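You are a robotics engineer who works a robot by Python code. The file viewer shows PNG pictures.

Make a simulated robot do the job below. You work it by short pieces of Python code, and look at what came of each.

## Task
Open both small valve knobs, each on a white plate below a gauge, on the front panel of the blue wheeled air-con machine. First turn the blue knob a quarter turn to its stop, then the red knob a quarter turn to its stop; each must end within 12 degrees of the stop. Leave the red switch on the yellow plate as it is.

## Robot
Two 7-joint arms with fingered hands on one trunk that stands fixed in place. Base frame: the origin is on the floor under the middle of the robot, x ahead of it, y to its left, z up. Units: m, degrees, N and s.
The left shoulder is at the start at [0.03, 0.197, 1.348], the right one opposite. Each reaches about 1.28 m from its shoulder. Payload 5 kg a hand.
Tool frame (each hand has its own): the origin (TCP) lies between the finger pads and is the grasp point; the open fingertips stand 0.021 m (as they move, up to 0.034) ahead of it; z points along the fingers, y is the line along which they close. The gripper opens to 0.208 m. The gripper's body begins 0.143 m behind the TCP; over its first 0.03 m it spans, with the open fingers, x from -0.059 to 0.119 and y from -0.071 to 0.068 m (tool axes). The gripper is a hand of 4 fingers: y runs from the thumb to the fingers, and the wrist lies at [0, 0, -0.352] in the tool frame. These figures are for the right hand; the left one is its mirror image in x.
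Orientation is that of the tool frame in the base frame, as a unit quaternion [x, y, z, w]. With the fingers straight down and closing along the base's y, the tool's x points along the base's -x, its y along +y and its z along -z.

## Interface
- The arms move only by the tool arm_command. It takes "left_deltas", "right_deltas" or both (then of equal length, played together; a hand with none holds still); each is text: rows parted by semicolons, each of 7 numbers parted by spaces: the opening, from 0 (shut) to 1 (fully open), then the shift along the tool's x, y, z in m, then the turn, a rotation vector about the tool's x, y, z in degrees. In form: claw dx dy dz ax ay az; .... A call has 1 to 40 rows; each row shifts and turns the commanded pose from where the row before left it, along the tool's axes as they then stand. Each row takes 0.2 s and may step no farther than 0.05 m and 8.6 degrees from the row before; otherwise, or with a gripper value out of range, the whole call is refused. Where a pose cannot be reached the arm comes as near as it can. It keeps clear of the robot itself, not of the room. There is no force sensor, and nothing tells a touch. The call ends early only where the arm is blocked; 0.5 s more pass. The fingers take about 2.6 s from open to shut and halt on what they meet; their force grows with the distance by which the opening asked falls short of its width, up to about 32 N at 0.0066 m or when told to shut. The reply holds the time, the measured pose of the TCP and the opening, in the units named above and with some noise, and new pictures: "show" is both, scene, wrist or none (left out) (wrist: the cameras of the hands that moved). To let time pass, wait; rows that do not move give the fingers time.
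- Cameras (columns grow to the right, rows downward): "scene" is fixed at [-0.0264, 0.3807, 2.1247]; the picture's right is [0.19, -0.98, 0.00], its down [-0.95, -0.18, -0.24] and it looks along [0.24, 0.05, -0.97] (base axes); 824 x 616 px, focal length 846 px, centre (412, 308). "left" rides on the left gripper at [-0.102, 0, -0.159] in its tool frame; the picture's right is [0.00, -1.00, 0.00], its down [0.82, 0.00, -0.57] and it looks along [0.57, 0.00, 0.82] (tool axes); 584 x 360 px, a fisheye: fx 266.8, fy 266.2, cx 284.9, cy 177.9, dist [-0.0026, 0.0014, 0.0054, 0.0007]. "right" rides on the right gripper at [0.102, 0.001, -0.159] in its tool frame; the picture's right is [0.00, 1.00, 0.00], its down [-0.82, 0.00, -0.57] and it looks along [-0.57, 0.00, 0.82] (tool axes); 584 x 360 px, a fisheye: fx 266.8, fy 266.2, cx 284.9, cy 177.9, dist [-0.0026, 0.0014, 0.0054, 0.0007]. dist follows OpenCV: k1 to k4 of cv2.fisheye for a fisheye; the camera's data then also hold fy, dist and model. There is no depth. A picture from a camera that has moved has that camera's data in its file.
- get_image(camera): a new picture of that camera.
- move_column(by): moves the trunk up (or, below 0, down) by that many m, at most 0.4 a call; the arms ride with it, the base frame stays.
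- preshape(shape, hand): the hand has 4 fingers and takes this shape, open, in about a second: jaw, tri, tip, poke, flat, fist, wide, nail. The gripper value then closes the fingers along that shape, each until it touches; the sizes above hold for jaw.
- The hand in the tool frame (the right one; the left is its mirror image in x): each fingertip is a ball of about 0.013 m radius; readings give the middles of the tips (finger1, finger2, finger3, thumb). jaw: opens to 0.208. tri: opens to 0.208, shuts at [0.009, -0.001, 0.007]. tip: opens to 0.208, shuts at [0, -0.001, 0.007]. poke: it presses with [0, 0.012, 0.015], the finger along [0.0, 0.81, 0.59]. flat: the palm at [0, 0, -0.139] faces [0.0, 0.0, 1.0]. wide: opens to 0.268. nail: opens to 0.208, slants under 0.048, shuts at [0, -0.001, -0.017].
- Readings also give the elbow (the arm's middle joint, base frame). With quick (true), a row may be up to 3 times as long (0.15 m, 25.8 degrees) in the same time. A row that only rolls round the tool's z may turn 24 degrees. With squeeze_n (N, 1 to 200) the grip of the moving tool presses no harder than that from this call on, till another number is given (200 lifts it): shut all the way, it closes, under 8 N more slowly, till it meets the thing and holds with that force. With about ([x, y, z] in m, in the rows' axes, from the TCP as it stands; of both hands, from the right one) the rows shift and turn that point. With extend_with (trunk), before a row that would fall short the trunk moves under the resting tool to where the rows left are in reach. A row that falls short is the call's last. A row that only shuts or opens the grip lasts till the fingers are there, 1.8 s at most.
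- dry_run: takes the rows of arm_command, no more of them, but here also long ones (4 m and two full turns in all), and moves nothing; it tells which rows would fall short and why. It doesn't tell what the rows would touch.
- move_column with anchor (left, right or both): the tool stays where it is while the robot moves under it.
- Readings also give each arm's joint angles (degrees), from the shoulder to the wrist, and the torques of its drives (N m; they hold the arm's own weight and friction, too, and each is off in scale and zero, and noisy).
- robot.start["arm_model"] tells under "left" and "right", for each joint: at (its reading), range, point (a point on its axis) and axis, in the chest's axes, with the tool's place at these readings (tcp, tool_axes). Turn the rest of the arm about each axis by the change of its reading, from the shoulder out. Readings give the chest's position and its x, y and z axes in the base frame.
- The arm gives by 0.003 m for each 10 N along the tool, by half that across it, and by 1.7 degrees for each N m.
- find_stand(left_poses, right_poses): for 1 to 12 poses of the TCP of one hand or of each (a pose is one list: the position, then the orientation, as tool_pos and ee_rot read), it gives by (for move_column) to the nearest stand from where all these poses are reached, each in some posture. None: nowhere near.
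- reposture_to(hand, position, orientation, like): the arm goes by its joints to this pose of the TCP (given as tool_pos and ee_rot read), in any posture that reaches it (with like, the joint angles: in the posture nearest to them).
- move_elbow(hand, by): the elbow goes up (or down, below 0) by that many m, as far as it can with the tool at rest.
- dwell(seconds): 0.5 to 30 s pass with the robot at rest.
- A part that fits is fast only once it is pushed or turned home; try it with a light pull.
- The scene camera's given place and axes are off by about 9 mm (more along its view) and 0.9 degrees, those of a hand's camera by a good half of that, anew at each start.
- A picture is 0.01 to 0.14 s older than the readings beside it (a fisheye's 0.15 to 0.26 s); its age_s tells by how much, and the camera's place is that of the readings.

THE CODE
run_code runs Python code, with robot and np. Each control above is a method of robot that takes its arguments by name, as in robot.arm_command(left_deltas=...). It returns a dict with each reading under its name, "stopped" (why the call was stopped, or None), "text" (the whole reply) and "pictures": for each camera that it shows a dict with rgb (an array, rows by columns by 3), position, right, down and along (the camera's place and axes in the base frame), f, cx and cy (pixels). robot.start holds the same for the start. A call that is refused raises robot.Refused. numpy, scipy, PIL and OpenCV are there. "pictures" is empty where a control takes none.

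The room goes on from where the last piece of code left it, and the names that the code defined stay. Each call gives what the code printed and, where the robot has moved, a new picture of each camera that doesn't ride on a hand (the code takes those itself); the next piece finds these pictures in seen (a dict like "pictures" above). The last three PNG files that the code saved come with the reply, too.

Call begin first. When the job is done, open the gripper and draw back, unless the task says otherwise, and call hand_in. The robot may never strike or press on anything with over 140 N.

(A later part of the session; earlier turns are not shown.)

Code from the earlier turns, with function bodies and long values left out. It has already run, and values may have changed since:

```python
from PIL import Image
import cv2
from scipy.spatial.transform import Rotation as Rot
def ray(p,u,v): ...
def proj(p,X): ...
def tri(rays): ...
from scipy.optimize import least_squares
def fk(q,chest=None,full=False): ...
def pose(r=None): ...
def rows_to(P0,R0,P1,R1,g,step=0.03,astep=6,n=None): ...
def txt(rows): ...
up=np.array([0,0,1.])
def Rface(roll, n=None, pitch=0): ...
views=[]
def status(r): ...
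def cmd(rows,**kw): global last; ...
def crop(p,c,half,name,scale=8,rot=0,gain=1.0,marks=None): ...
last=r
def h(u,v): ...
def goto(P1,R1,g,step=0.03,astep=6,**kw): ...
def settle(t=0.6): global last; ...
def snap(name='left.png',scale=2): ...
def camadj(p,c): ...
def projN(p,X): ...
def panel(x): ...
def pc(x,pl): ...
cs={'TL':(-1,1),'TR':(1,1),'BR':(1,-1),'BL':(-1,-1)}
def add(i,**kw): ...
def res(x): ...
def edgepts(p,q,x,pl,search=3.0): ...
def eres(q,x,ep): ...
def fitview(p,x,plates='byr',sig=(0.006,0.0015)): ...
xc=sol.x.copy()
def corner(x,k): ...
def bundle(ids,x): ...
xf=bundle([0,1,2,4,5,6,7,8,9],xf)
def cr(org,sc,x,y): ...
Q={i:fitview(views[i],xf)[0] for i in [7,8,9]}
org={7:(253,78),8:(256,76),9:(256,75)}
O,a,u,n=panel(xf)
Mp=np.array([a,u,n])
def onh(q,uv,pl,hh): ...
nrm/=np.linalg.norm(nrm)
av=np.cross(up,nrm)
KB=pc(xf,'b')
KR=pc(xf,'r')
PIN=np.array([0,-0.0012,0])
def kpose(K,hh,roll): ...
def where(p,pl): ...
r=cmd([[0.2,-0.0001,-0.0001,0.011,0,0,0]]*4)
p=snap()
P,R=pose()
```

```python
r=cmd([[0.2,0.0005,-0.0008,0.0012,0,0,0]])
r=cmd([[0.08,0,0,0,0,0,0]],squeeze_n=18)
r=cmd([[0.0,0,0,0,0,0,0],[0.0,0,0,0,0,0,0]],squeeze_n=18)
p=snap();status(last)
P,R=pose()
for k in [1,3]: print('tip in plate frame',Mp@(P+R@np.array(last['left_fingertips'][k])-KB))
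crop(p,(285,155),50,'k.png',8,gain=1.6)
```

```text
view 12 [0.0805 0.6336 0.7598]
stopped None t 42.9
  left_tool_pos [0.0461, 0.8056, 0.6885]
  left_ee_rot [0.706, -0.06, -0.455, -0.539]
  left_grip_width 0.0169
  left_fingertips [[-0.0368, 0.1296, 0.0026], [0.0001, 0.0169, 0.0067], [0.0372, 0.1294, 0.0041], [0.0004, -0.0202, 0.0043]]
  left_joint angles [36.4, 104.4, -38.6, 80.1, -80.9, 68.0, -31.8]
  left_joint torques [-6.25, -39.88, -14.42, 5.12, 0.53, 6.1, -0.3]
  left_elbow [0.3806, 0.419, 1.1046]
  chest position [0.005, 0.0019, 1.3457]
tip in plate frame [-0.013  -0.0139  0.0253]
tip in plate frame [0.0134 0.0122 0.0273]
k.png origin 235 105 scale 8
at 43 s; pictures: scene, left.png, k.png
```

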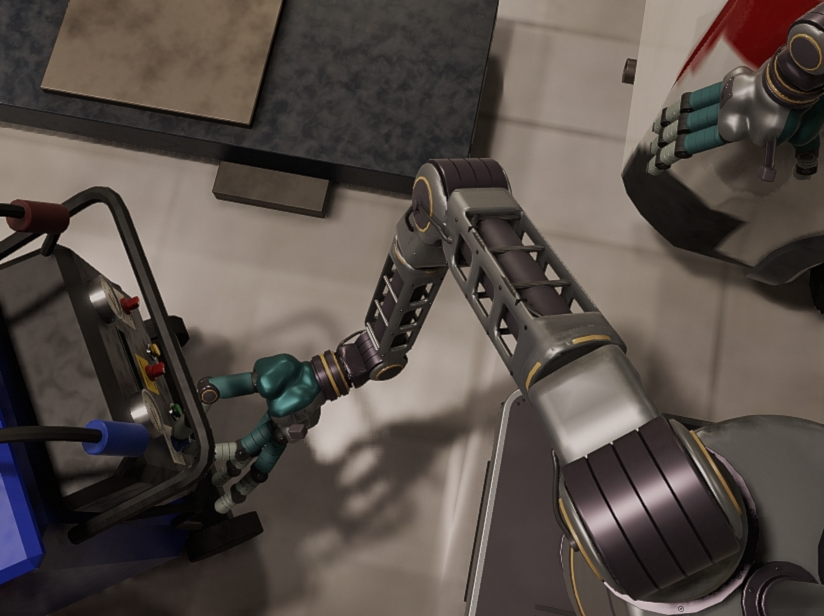

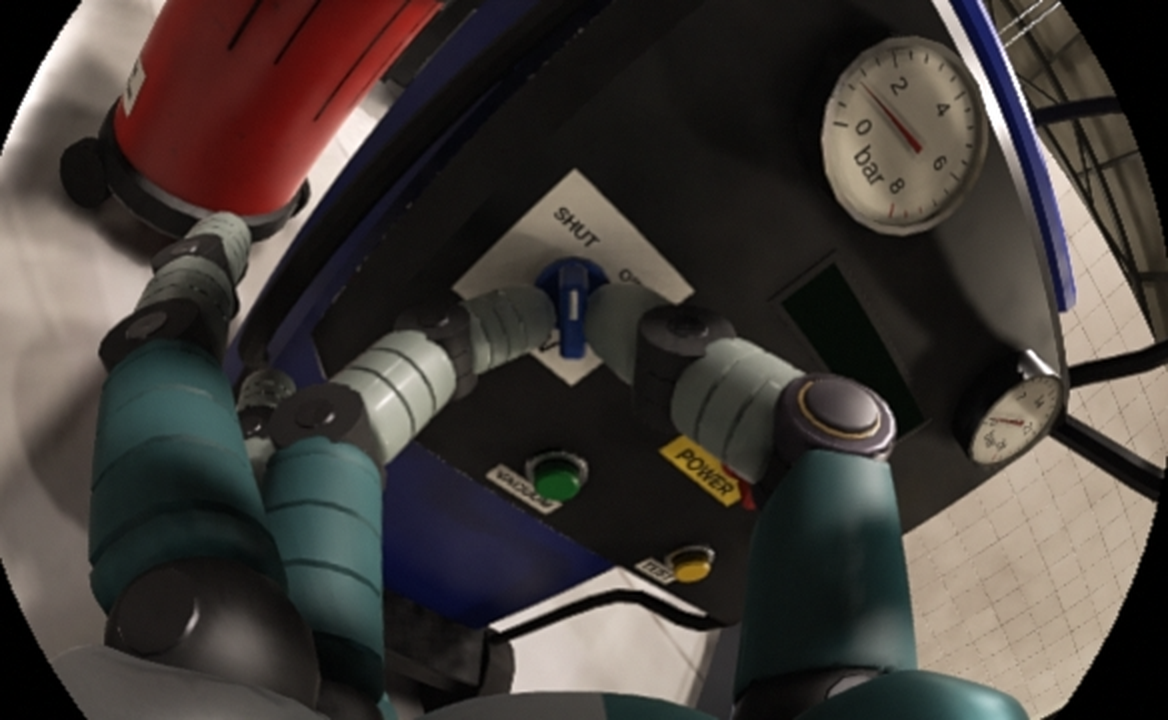

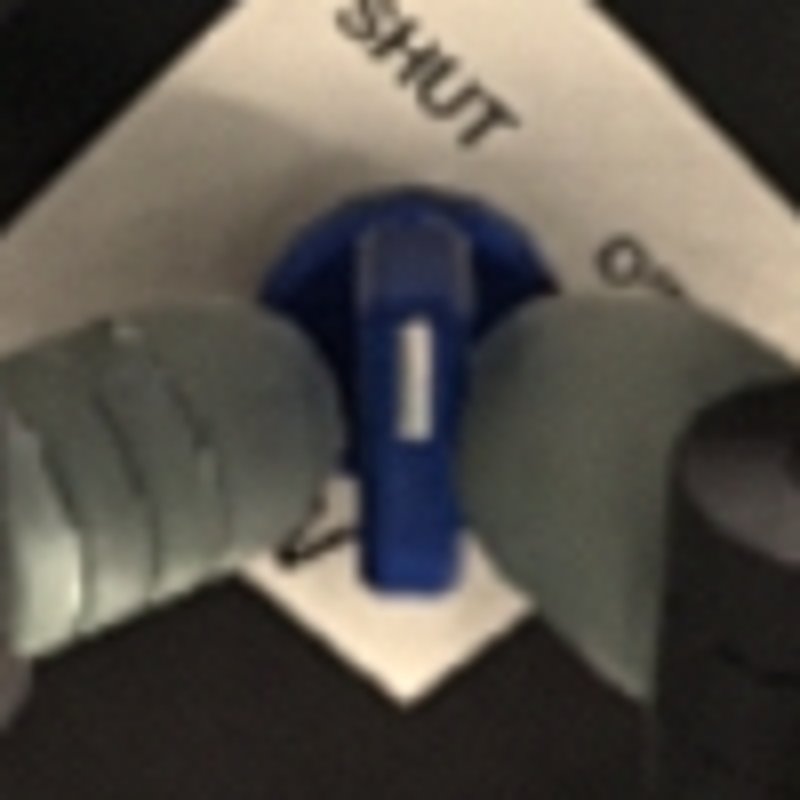

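```python
def rollnow():
    P,R=pose();D=Rface(0).T@R
    return np.degrees(np.arctan2(D[1,0],D[0,0]))
def brief():
    P,R=pose()
    print('roll',round(rollnow(),1),'w',last['left_grip_width'],'tips',last['left_fingertips'],'tq',last['left_joint torques'],'tcp-K',Mp@(P-Kc))
Kc=KB
brief()
r=cmd([[0,0,0,0,0,0,3]]*10,about=[0,-0.001,0],squeeze_n=18)
p=snap();brief()
crop(p,(285,155),70,'k.png',6,gain=1.6)
```

```text
roll -45.0 w 0.0169 tips [[-0.0368, 0.1296, 0.0026], [0.0001, 0.0169, 0.0067], [0.0372, 0.1294, 0.0041], [0.0004, -0.0202, 0.0043]] tq [-6.25, -39.88, -14.42, 5.12, 0.53, 6.1, -0.3] tcp-K [-0.0011 -0.0018  0.0318]
view 13 [0.1167 0.6614 0.7877]
roll -15.3 w 0.0162 tips [[-0.0368, 0.124, 0.0065], [0.0001, 0.0169, 0.0067], [0.0363, 0.1244, 0.0058], [0.0004, -0.0202, 0.0043]] tq [-9.13, -41.36, -15.29, 2.37, -0.94, 6.55, -0.38] tcp-K [-0.0015 -0.0003  0.031 ]
k.png origin 215 85 scale 6
at 46 s; pictures: scene, left.png, k.png
```

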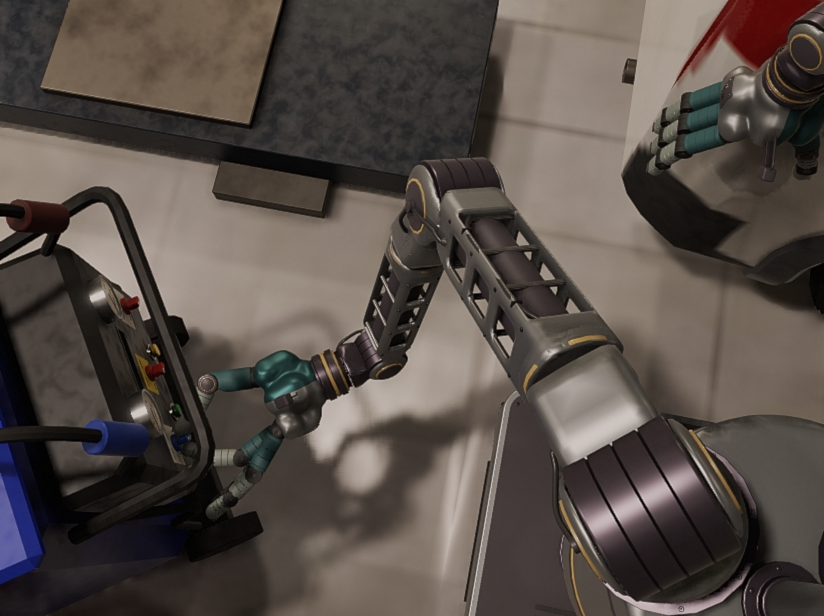

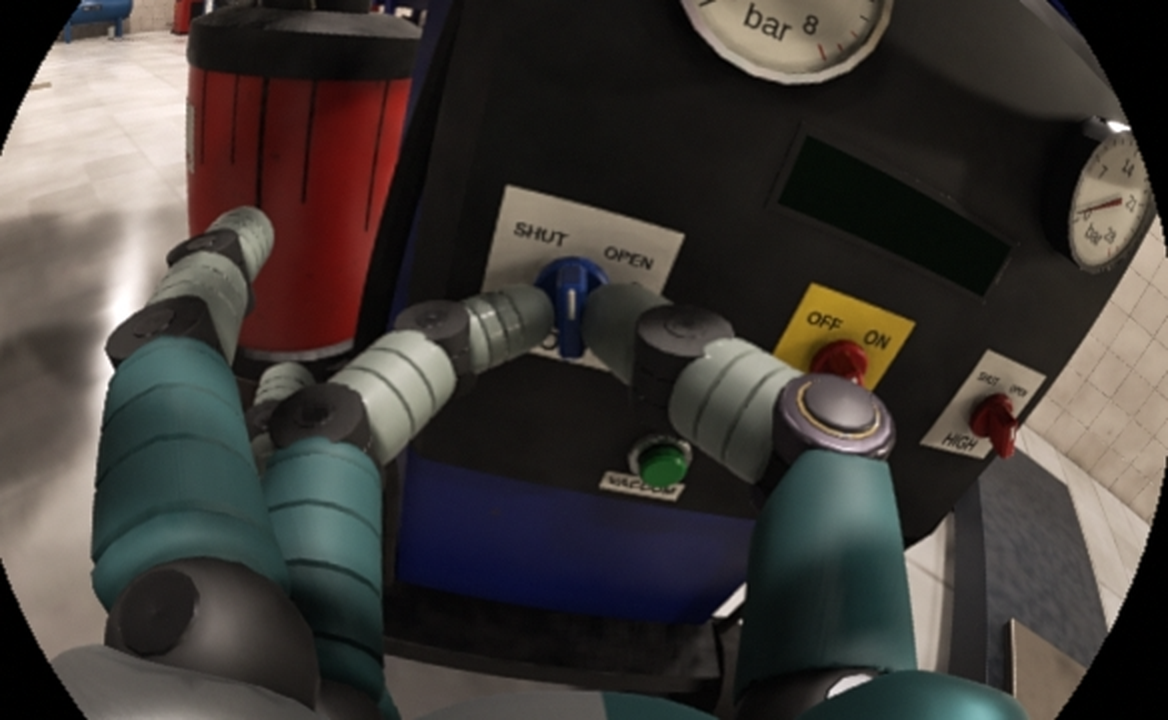

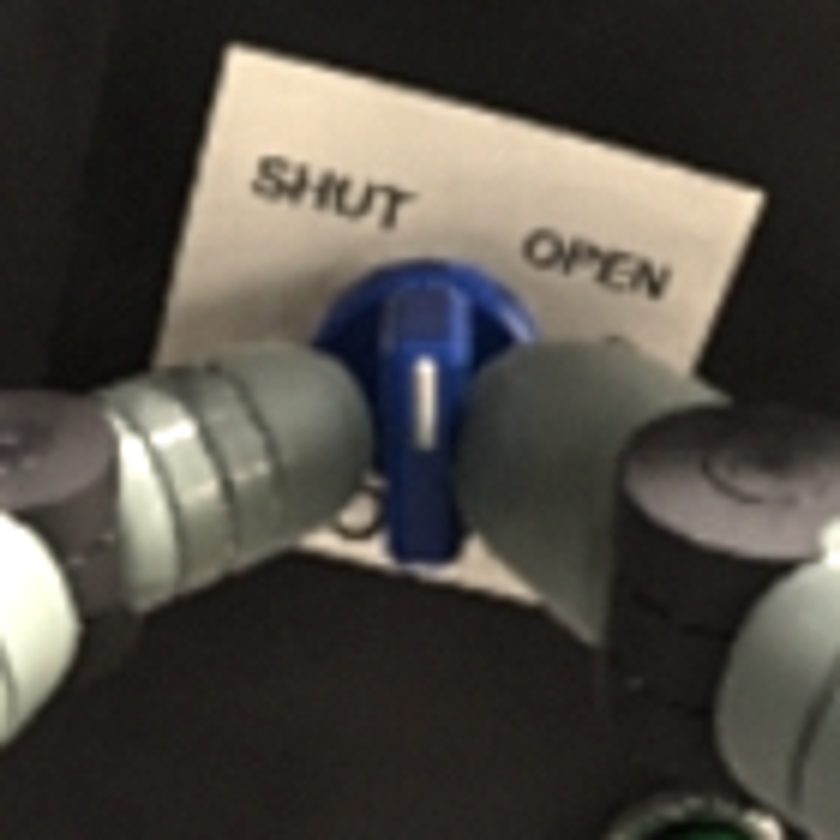

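```python
r=cmd([[0,0,0,0,0,0,3]]*10,about=[0,-0.001,0],squeeze_n=18)
p=snap('a.png');brief()
r=cmd([[0,0,0,0,0,0,3]]*9,about=[0,-0.001,0],squeeze_n=18)
p=snap();brief()
crop(p,(285,155),70,'k.png',6,gain=1.6)
```

```text
view 14 [0.1616 0.691  0.789 ]
roll 15.2 w 0.0162 tips [[-0.0368, 0.124, 0.0065], [0.0001, 0.0169, 0.0067], [0.0363, 0.1244, 0.0058], [0.0001, -0.019, 0.0037]] tq [-8.73, -40.04, -13.49, 1.14, -1.36, 5.21, -0.31] tcp-K [-0.0026 -0.0004  0.032 ]
view 15 [0.1932 0.7145 0.7667]
roll 42.0 w 0.0162 tips [[-0.0368, 0.124, 0.0065], [0.0001, 0.0169, 0.0067], [0.0363, 0.1244, 0.0058], [-0.0004, -0.0195, 0.0038]] tq [-8.33, -40.32, -13.22, 1.86, -0.92, 5.19, -0.19] tcp-K [-0.001   0.0001  0.0334]
k.png origin 215 85 scale 6
at 52 s; pictures: scene, a.png, left.png, k.png
```

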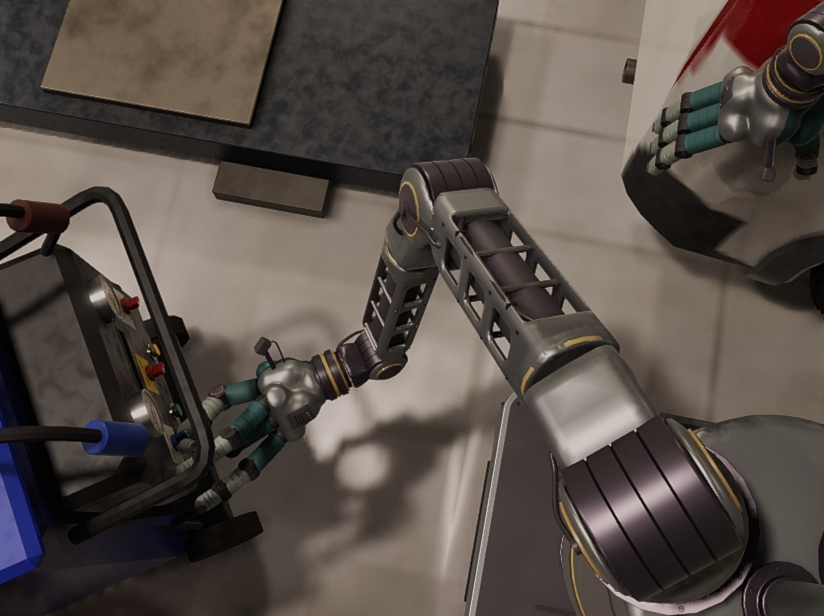

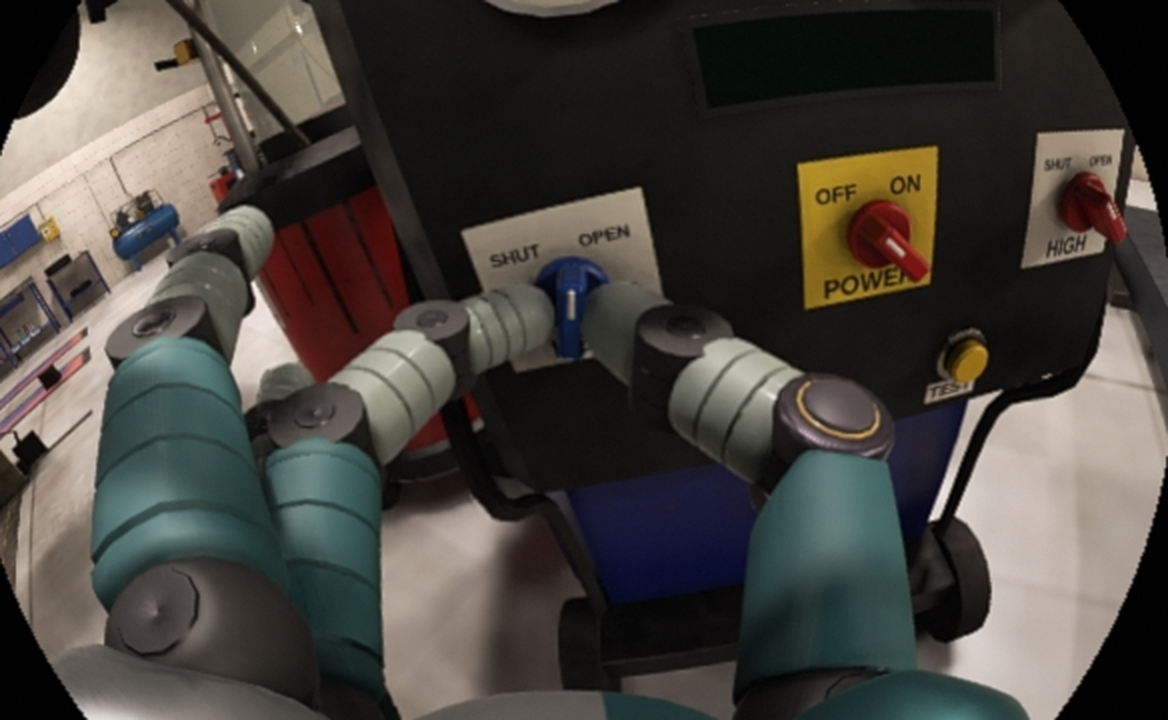

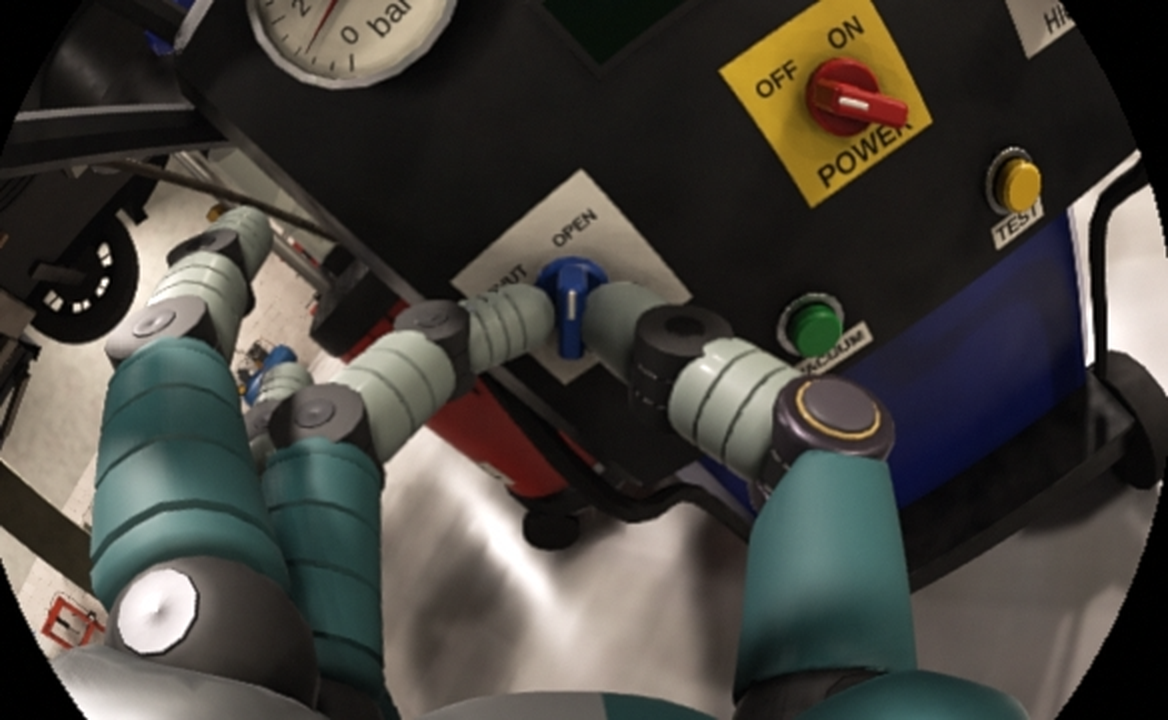

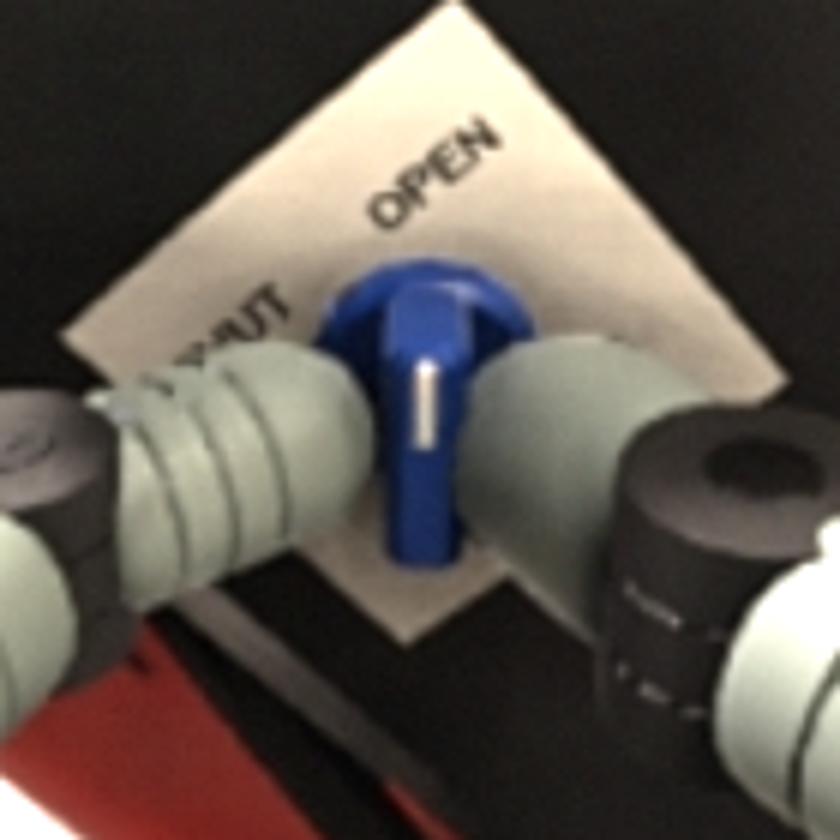

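```python
for k in range(2):
    r=cmd([[0,0,0,0,0,0,1.5]]*2,about=[0,-0.001,0],squeeze_n=18)
    p=snap(None);brief()
    crop(p,(285,155),70,'k%d.png'%k,6,gain=1.6)
```

```text
view 16 [0.1954 0.7163 0.7628]
roll 44.9 w 0.0156 tips [[-0.0368, 0.124, 0.0065], [0.0001, 0.0169, 0.0067], [0.0363, 0.1244, 0.0058], [-0.0004, -0.0195, 0.0038]] tq [-7.38, -39.58, -12.48, 3.31, -0.18, 5.02, -0.24] tcp-K [-0.0012  0.0002  0.0335]
k0.png origin 215 85 scale 6
view 17 [0.2001 0.7179 0.7596]
roll 47.8 w 0.0156 tips [[-0.0368, 0.124, 0.0065], [0.0001, 0.0169, 0.0067], [0.0363, 0.1244, 0.0058], [0.0008, -0.0182, 0.0038]] tq [-7.95, -39.94, -12.77, 2.18, -0.82, 5.11, -0.33] tcp-K [-0.001   0.0002  0.0335]
k1.png origin 215 85 scale 6
at 54 s; pictures: scene, k0.png, k1.png
```

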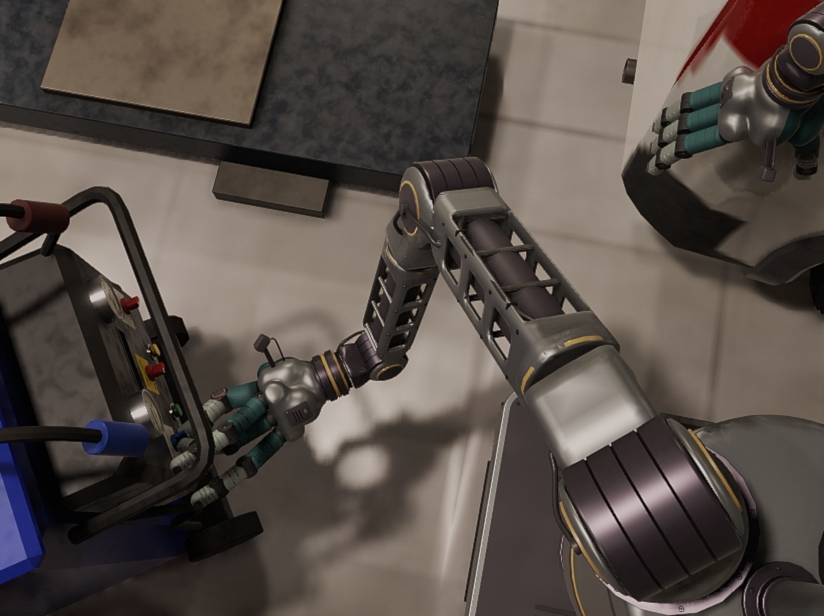

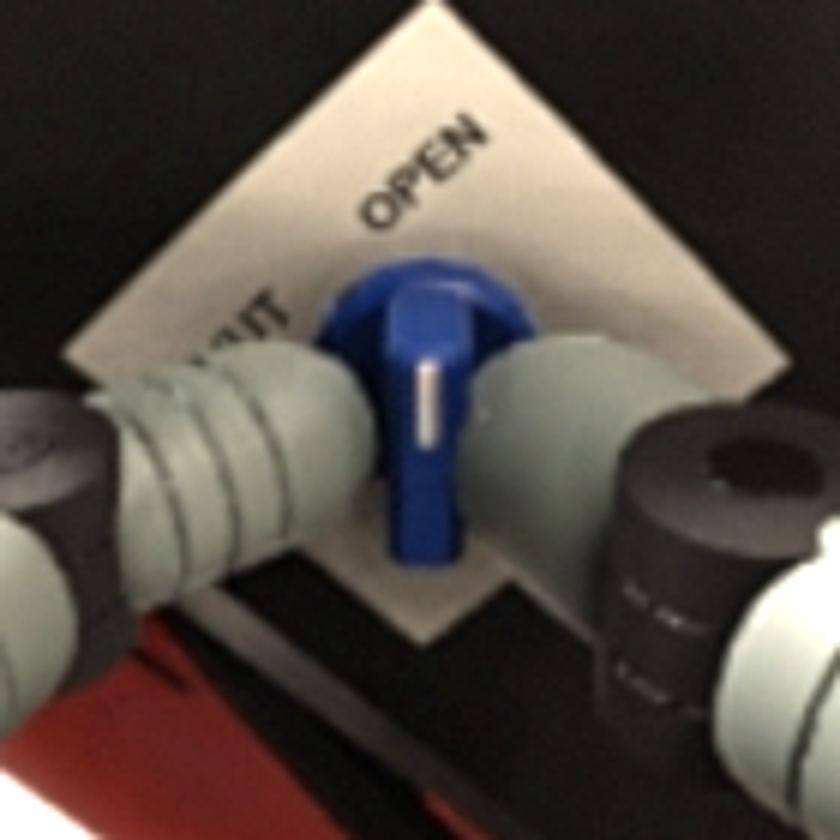

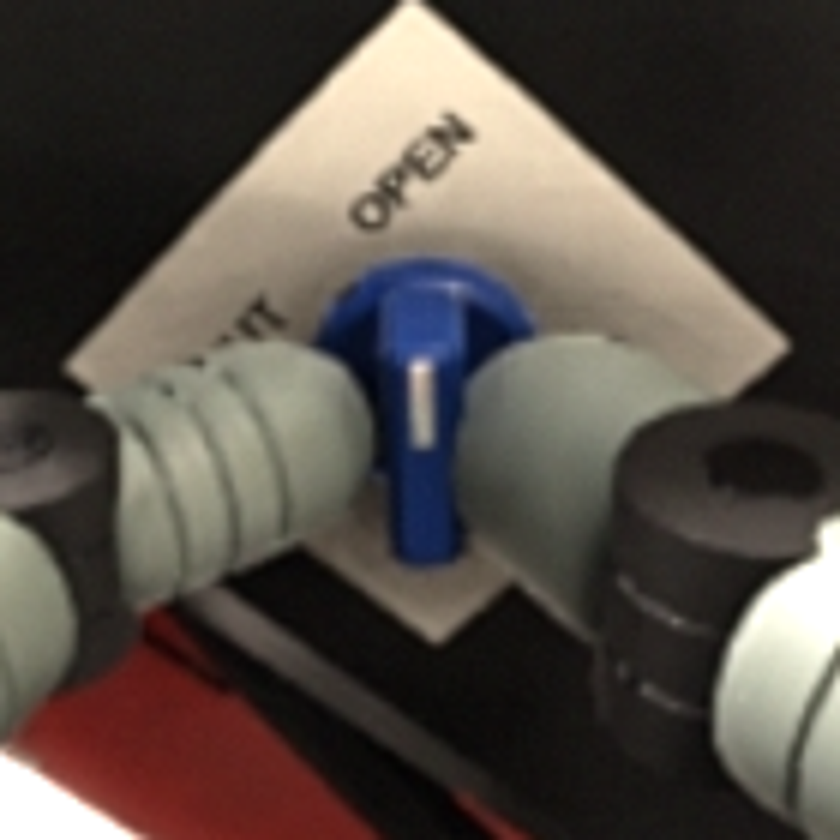

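```python
r=cmd([[0.2,0,0,0,0,0,0]]*3);settle();brief()
r=cmd([[0.2,0,0,-0.01,0,0,0]]*6)
p=snap();brief()
def knobangle(p,pl,name='ortho.png'):
    q,c,ep,sd=fitview(p,xf,sig=(0.003,0.003))
    g=np.arange(-0.025,0.025,0.0001)
    A,U=np.meshgrid(g,-g)
    X=pc(xf,pl)+0.0292*n+A[...,None]*a+U[...,None]*u
    uv=projN(q,X.reshape(-1,3)).reshape(len(g),len(g),2).astype(np.float32)
    im=cv2.remap(p['rgb'],uv[...,0],uv[...,1],cv2.INTER_CUBIC)
    ch=im[...,0] if pl=='b' else im[...,2]
    ch=ch.astype(float)
    sat=(im[...,2].astype(float)-im[...,0]) if pl=='b' else (im[...,0].astype(float)-im[...,2])
    from scipy.ndimage import label,binary_fill_holes
    kn=binary_fill_holes(sat>0.45*im.max(2)) 
    m=kn&(np.hypot(A,U)<0.0155)&(np.hypot(A,U)>0.003)
    w=np.where(m,ch,0);th=0.6*w.max();lab,nl=label(w>th)
    k=1+np.argmax([w[lab==j+1].sum() for j in range(nl)]);w=w*(lab==k)
    ca,cu=(w*A).sum()/w.sum(),(w*U).sum()/w.sum()
    print(pl,'mark at',round(ca,4),round(cu,4),'angle cw from up',round(np.degrees(np.arctan2(ca,cu)),1),'fit',round(sd,2))
    if name: Image.fromarray(np.clip(im*1.5,0,255).astype(np.uint8)).save(name)
knobangle(views[10],'b','o0.png');knobangle(p,'b')
```

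```text
roll 47.9 w 0.0426 tips [[-0.0369, 0.1645, -0.0194], [0.0002, 0.0331, 0.0089], [0.0371, 0.1642, -0.0197], [-0.0003, -0.0361, 0.006]] tq [-6.23, -37.28, -10.58, 4.61, 1.3, 4.86, -0.26] tcp-K [0.0018 0.0004 0.0302]
view 18 [0.2347 0.6712 0.7604]
roll 47.9 w 0.0426 tips [[-0.0369, 0.1645, -0.0194], [0.0002, 0.0331, 0.0089], [0.0371, 0.1642, -0.0197], [-0.0003, -0.0361, 0.006]] tq [-7.14, -36.66, -9.19, 4.91, 1.22, 4.81, -0.27] tcp-K [0.0019 0.0014 0.0908]
b mark at -0.0058 0.0067 angle cw from up -41.1 fit 0.1
b mark at 0.0065 0.0069 angle cw from up 43.6 fit 0.09
at 58 s; pictures: scene, left.png, o0.png, ortho.png
```

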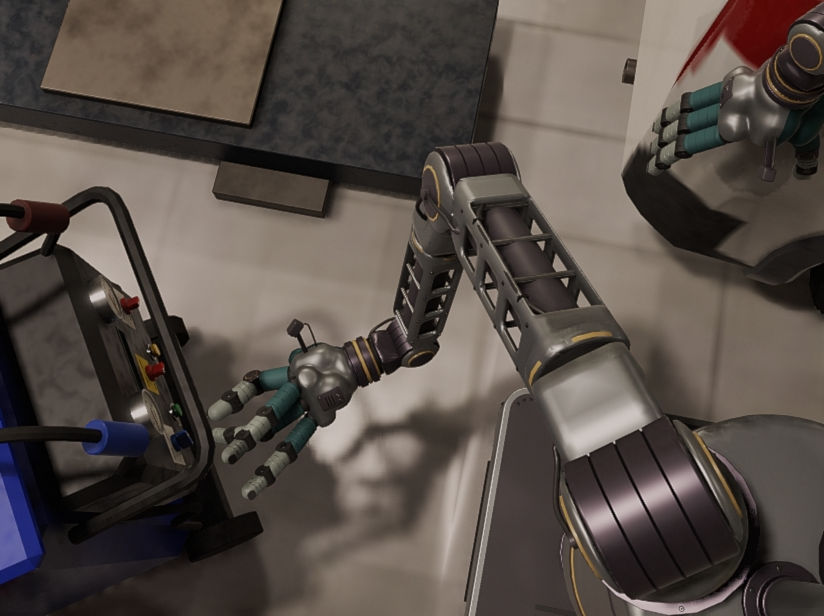

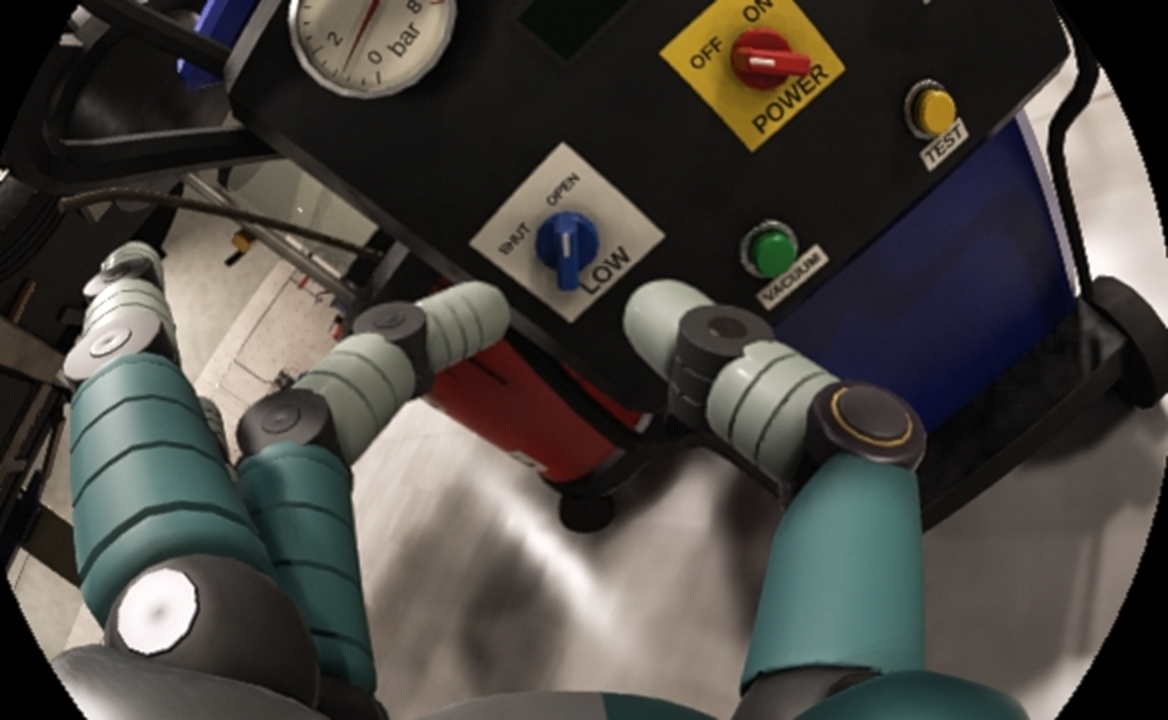

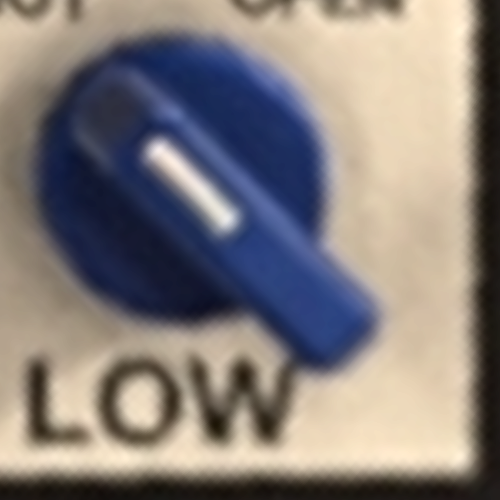

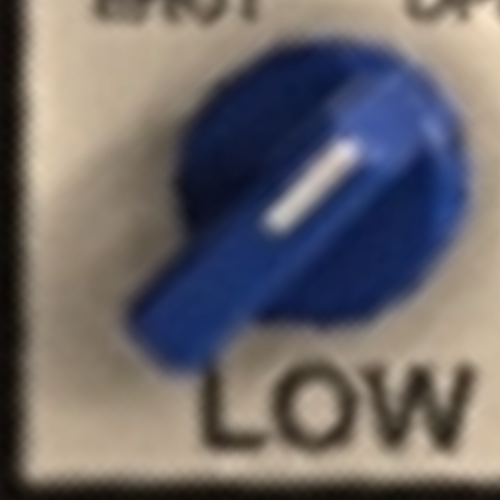

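```python
r=goto(KB+0.17*nrm+0.03*av,Rface(400),0.2,astep=8)
def plist(P,R): return [*map(float,P),*map(float,Rot.from_matrix(R).as_quat())]
poses=[plist(*kpose(KR,hh,ro)) for hh,ro in [(0.12,135),(0.03,135),(0.03,180),(0.03,230),(0.12,230)]]
print(robot.find_stand(left_poses=poses))
print(robot.get_image(camera='right')['pictures'].keys())
status(last)
```

```text
{'stopped': None, 'text': 'by: -0.2', 'by': -0.2, 'pictures': {}}
dict_keys(['right'])
stopped None t 59.1
  left_tool_pos [0.1487, 0.7092, 0.6897]
  left_ee_rot [-0.477, 0.522, 0.701, 0.09]
  left_grip_width 0.0424
  left_fingertips [[-0.0369, 0.1645, -0.0194], [0.0002, 0.0331, 0.0089], [0.0371, 0.1642, -0.0197], [-0.0003, -0.0361, 0.006]]
  left_joint angles [29.3, 103.1, -28.3, 79.7, -76.9, 78.5, -120.5]
  left_joint torques [-8.43, -37.11, -7.61, 3.67, 0.93, 5.01, -0.32]
  left_elbow [0.419, 0.3735, 1.1291]
  chest position [0.0054, 0.0025, 1.3474]
at 59 s; pictures: scene
```

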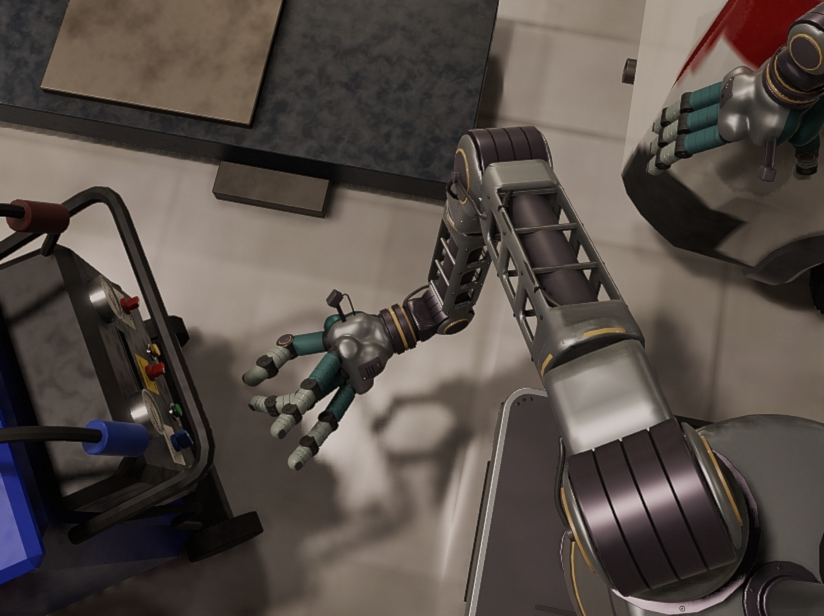

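```python
r=robot.move_column(by=-0.18,anchor='both');last=r
print(r['text'])
P0,R0=pose()
Pm,Rm=kpose((KB+KR)/2,0.18,270)
P1,R1=kpose(KR,0.12,135);P2,R2=kpose(KR,0.03,135);P3,R3=kpose(KR,0.03,230)
print(robot.dry_run(left_deltas=txt(rows_to(P0,R0,Pm,Rm,0.2,n=8)+rows_to(Pm,Rm,P1,R1,0.2,n=8)+rows_to(P1,R1,P2,R2,0.2,n=4)+rows_to(P2,R2,P3,R3,0.2,n=10)))['text'])
```

```text
t: 62.4
left_tool_pos: [0.1493, 0.7102, 0.6901]
left_ee_rot: [-0.476, 0.522, 0.702, 0.091]
left_grip_width: 0.0424
left_shape: tip
left_fingertips: [[-0.0369, 0.1645, -0.0194], [0.0002, 0.0331, 0.0089], [0.0371, 0.1642, -0.0197], [-0.0003, -0.0361, 0.006]]
left_joint angles: [20.7, 83.9, -29.8, 107.2, -80.0, 75.5, -114.2]
left_joint torques: [-9.31, -37.92, -8.45, 5.7, 1.54, 4.87, -0.34]
left_elbow: [0.4709, 0.3792, 1.1178]
right_tool_pos: [0.6523, 0.0114, 0.8359]
right_ee_rot: [0.001, 1.0, -0.001, 0.0]
right_grip_width: 0.2081
right_shape: jaw
right_fingertips: [[0.0365, 0.1154, 0.0087], [-0.0001, 0.1155, 0.0085], [-0.0371, 0.1161, 0.0093], [-0.0004, -0.1187, 0.0055]]
right_joint angles: [-16.1, 46.4, 2.4, 101.1, -31.2, 43.3, -47.1]
right_joint torques: [-13.69, -45.44, 10.26, -8.96, 0.01, -0.39, -0.52]
right_elbow: [0.3896, -0.1967, 1.4882]
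trunk travel left (down, up): [-0.02, 0.47]
chest position: [0.0039, 0.0016, 1.1687]
chest axes: [[1.0, 0.0, -0.0038], [0.0, 1.0, -0.0017], [0.0038, 0.0017, 1.0]]
every row is in reach
left fingertips at the last pose, as now bent (base frame): [[0.335, 0.985, 0.54], [0.273, 0.977, 0.663], [0.381, 1.017, 0.588], [0.238, 0.948, 0.717]]
at 62 s; pictures: scene
```

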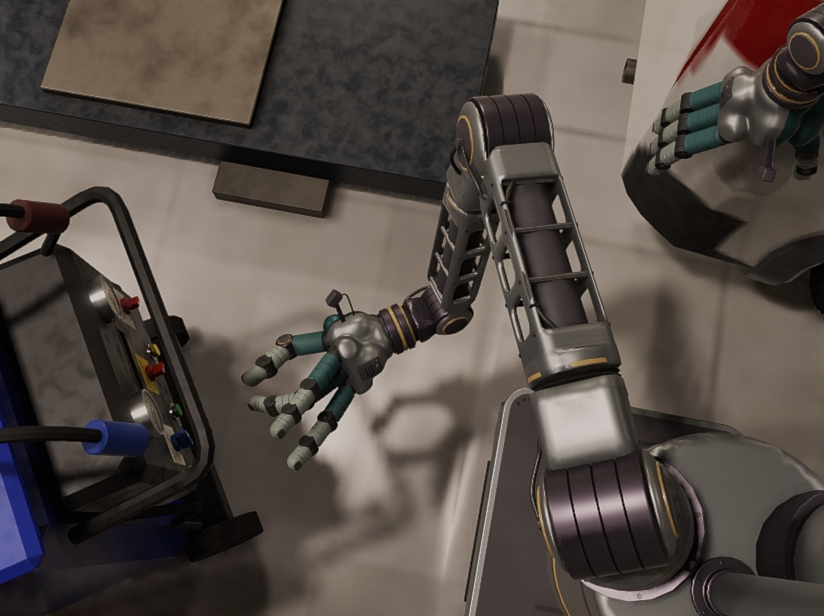

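```python
Kc=KR
PIN=np.array([0,-0.0007,0])
r=goto(Pm,Rm,0.2,astep=8)
r=goto(*kpose(KR,0.14,135),0.2,astep=8)
p=snap('a.png');q=where(p,'r')
r=goto(*kpose(KR,0.075,135),0.2,step=0.015)
p=snap();status(last);q=where(p,'r');brief()
knobangle(p,'r')
```

```text
view 19 [0.4707 0.7773 0.6171]
fit sd 0.44 47 | plate centre in tool (readings) [0.0006 0.0008 0.1392] (picture) [0.0005 0.0002 0.1418]
view 20 [0.4356 0.8304 0.618 ]
stopped None t 72.6
  left_tool_pos [0.2842, 0.92, 0.69]
  left_ee_rot [0.063, 0.704, 0.541, -0.456]
  left_grip_width 0.0424
  left_fingertips [[-0.0369, 0.1645, -0.0194], [0.0002, 0.0331, 0.0089], [0.0371, 0.1642, -0.0197], [-0.0003, -0.0361, 0.006]]
  left_joint angles [18.6, 95.9, -59.7, 74.3, -53.8, 56.6, 112.8]
  left_joint torques [-12.22, -46.61, -17.9, -0.07, -1.48, 4.59, 0.2]
  left_elbow [0.4691, 0.3476, 1.0365]
  chest position [0.0053, 0.0023, 1.1647]
fit sd 0.17 58 | plate centre in tool (readings) [-0.0003 -0.0001  0.0744] (picture) [-0.     -0.0012  0.0754]
roll 135.2 w 0.0424 tips [[-0.0369, 0.1645, -0.0194], [0.0002, 0.0331, 0.0089], [0.0371, 0.1642, -0.0197], [-0.0003, -0.0361, 0.006]] tq [-12.22, -46.61, -17.9, -0.07, -1.48, 4.59, 0.2] tcp-K [-0.0001  0.0005  0.0744]
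r mark at 0.0104 0.0064 angle cw from up 58.2 fit 0.17
at 73 s; pictures: scene, a.png, left.png, ortho.png
```

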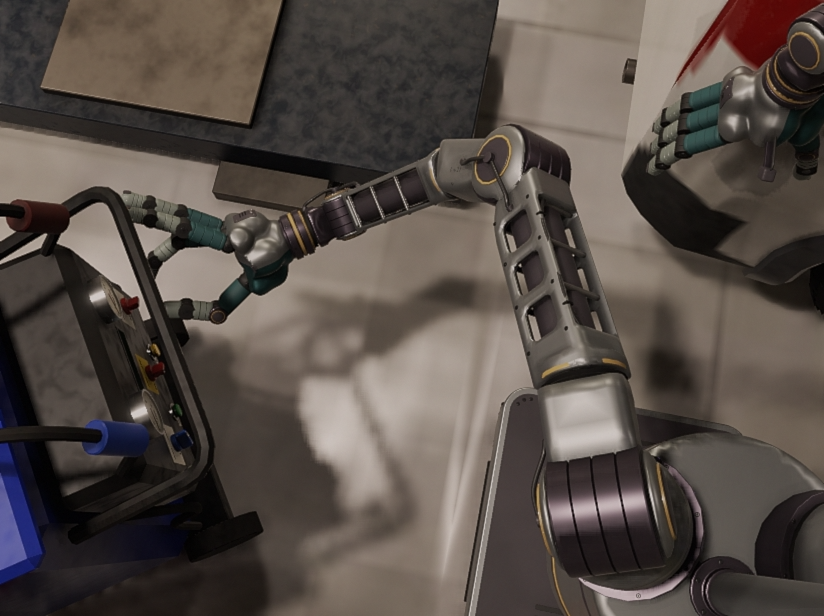

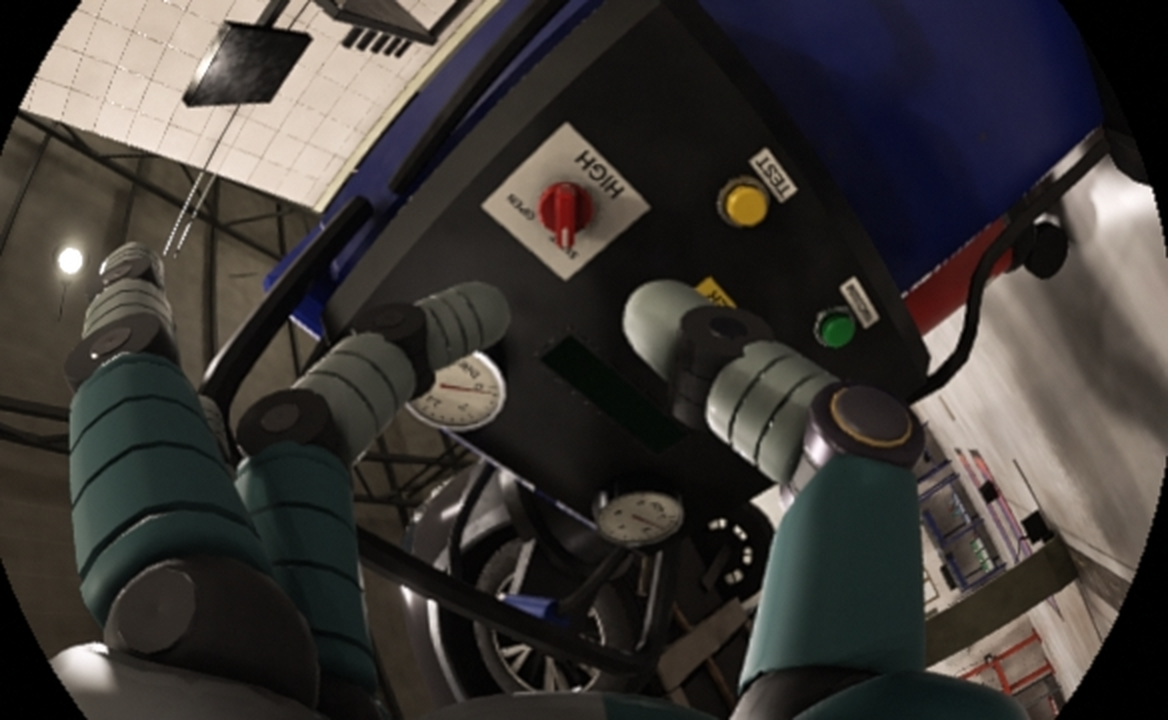

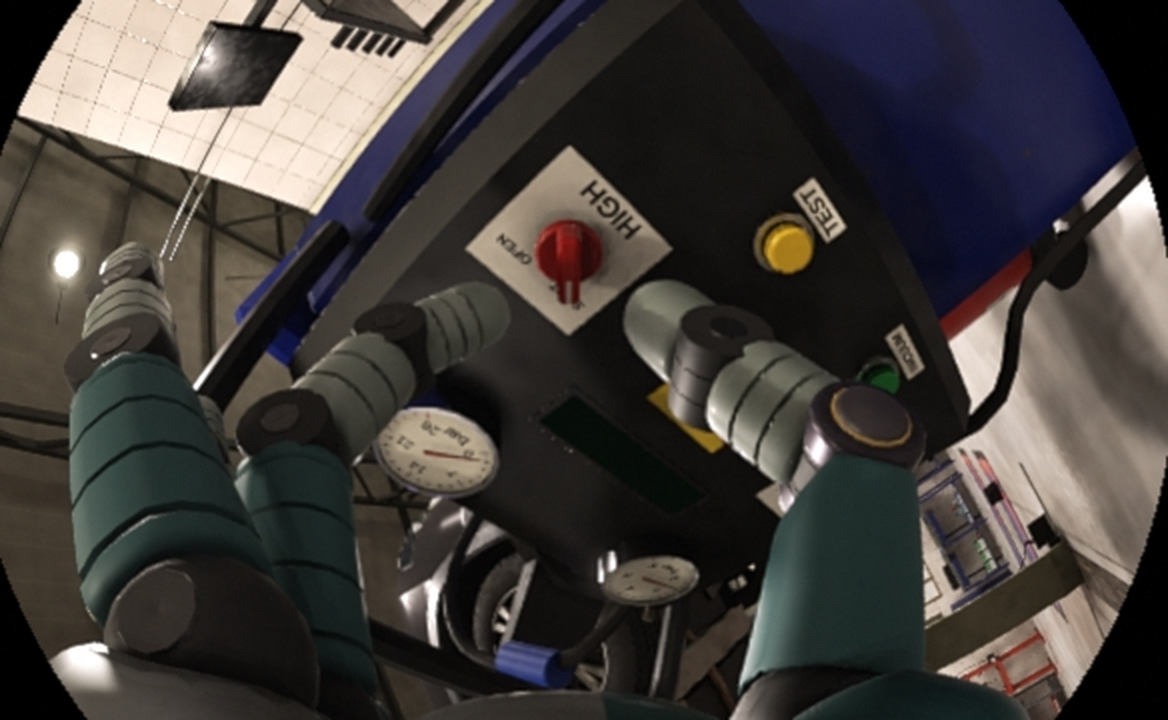

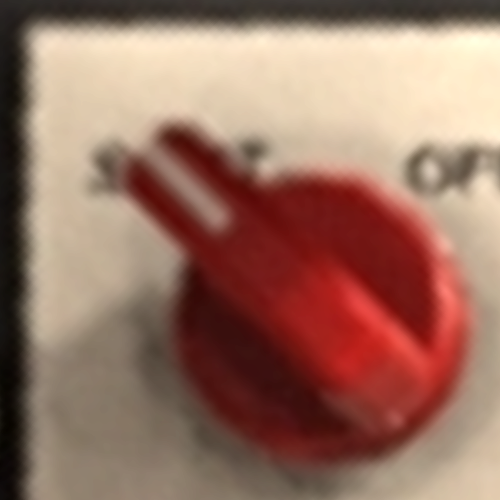

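```python
r=cmd([[0.2,0,0,0.0112,0,0,0]]*4)
p=snap();brief();q=where(p,'r')
P,R=pose()
for k in [0,1,2,3]: print('tip in plate frame',Mp@(P+R@np.array(last['left_fingertips'][k])-KR))
crop(p,(285,155),70,'k.png',6,gain=1.6)
```

```text
view 21 [0.4104 0.8666 0.6188]
roll 135.2 w 0.0424 tips [[-0.0369, 0.1645, -0.0194], [0.0002, 0.0331, 0.0089], [0.0371, 0.1642, -0.0197], [-0.0003, -0.0361, 0.006]] tq [-11.46, -47.03, -18.31, -0.14, -1.41, 4.71, 0.14] tcp-K [ 0.0013 -0.0004  0.0309]
fit sd 0.1 39 | plate centre in tool (readings) [ 0.0012 -0.0005  0.0309] (picture) [ 0.0016 -0.0006  0.0322]
tip in plate frame [0.1439 0.0895 0.0499]
tip in plate frame [0.0246 0.023  0.0219]
tip in plate frame [0.0915 0.1418 0.0501]
tip in plate frame [-0.0241 -0.0261  0.025 ]
k.png origin 215 85 scale 6
at 75 s; pictures: scene, left.png, k.png
```

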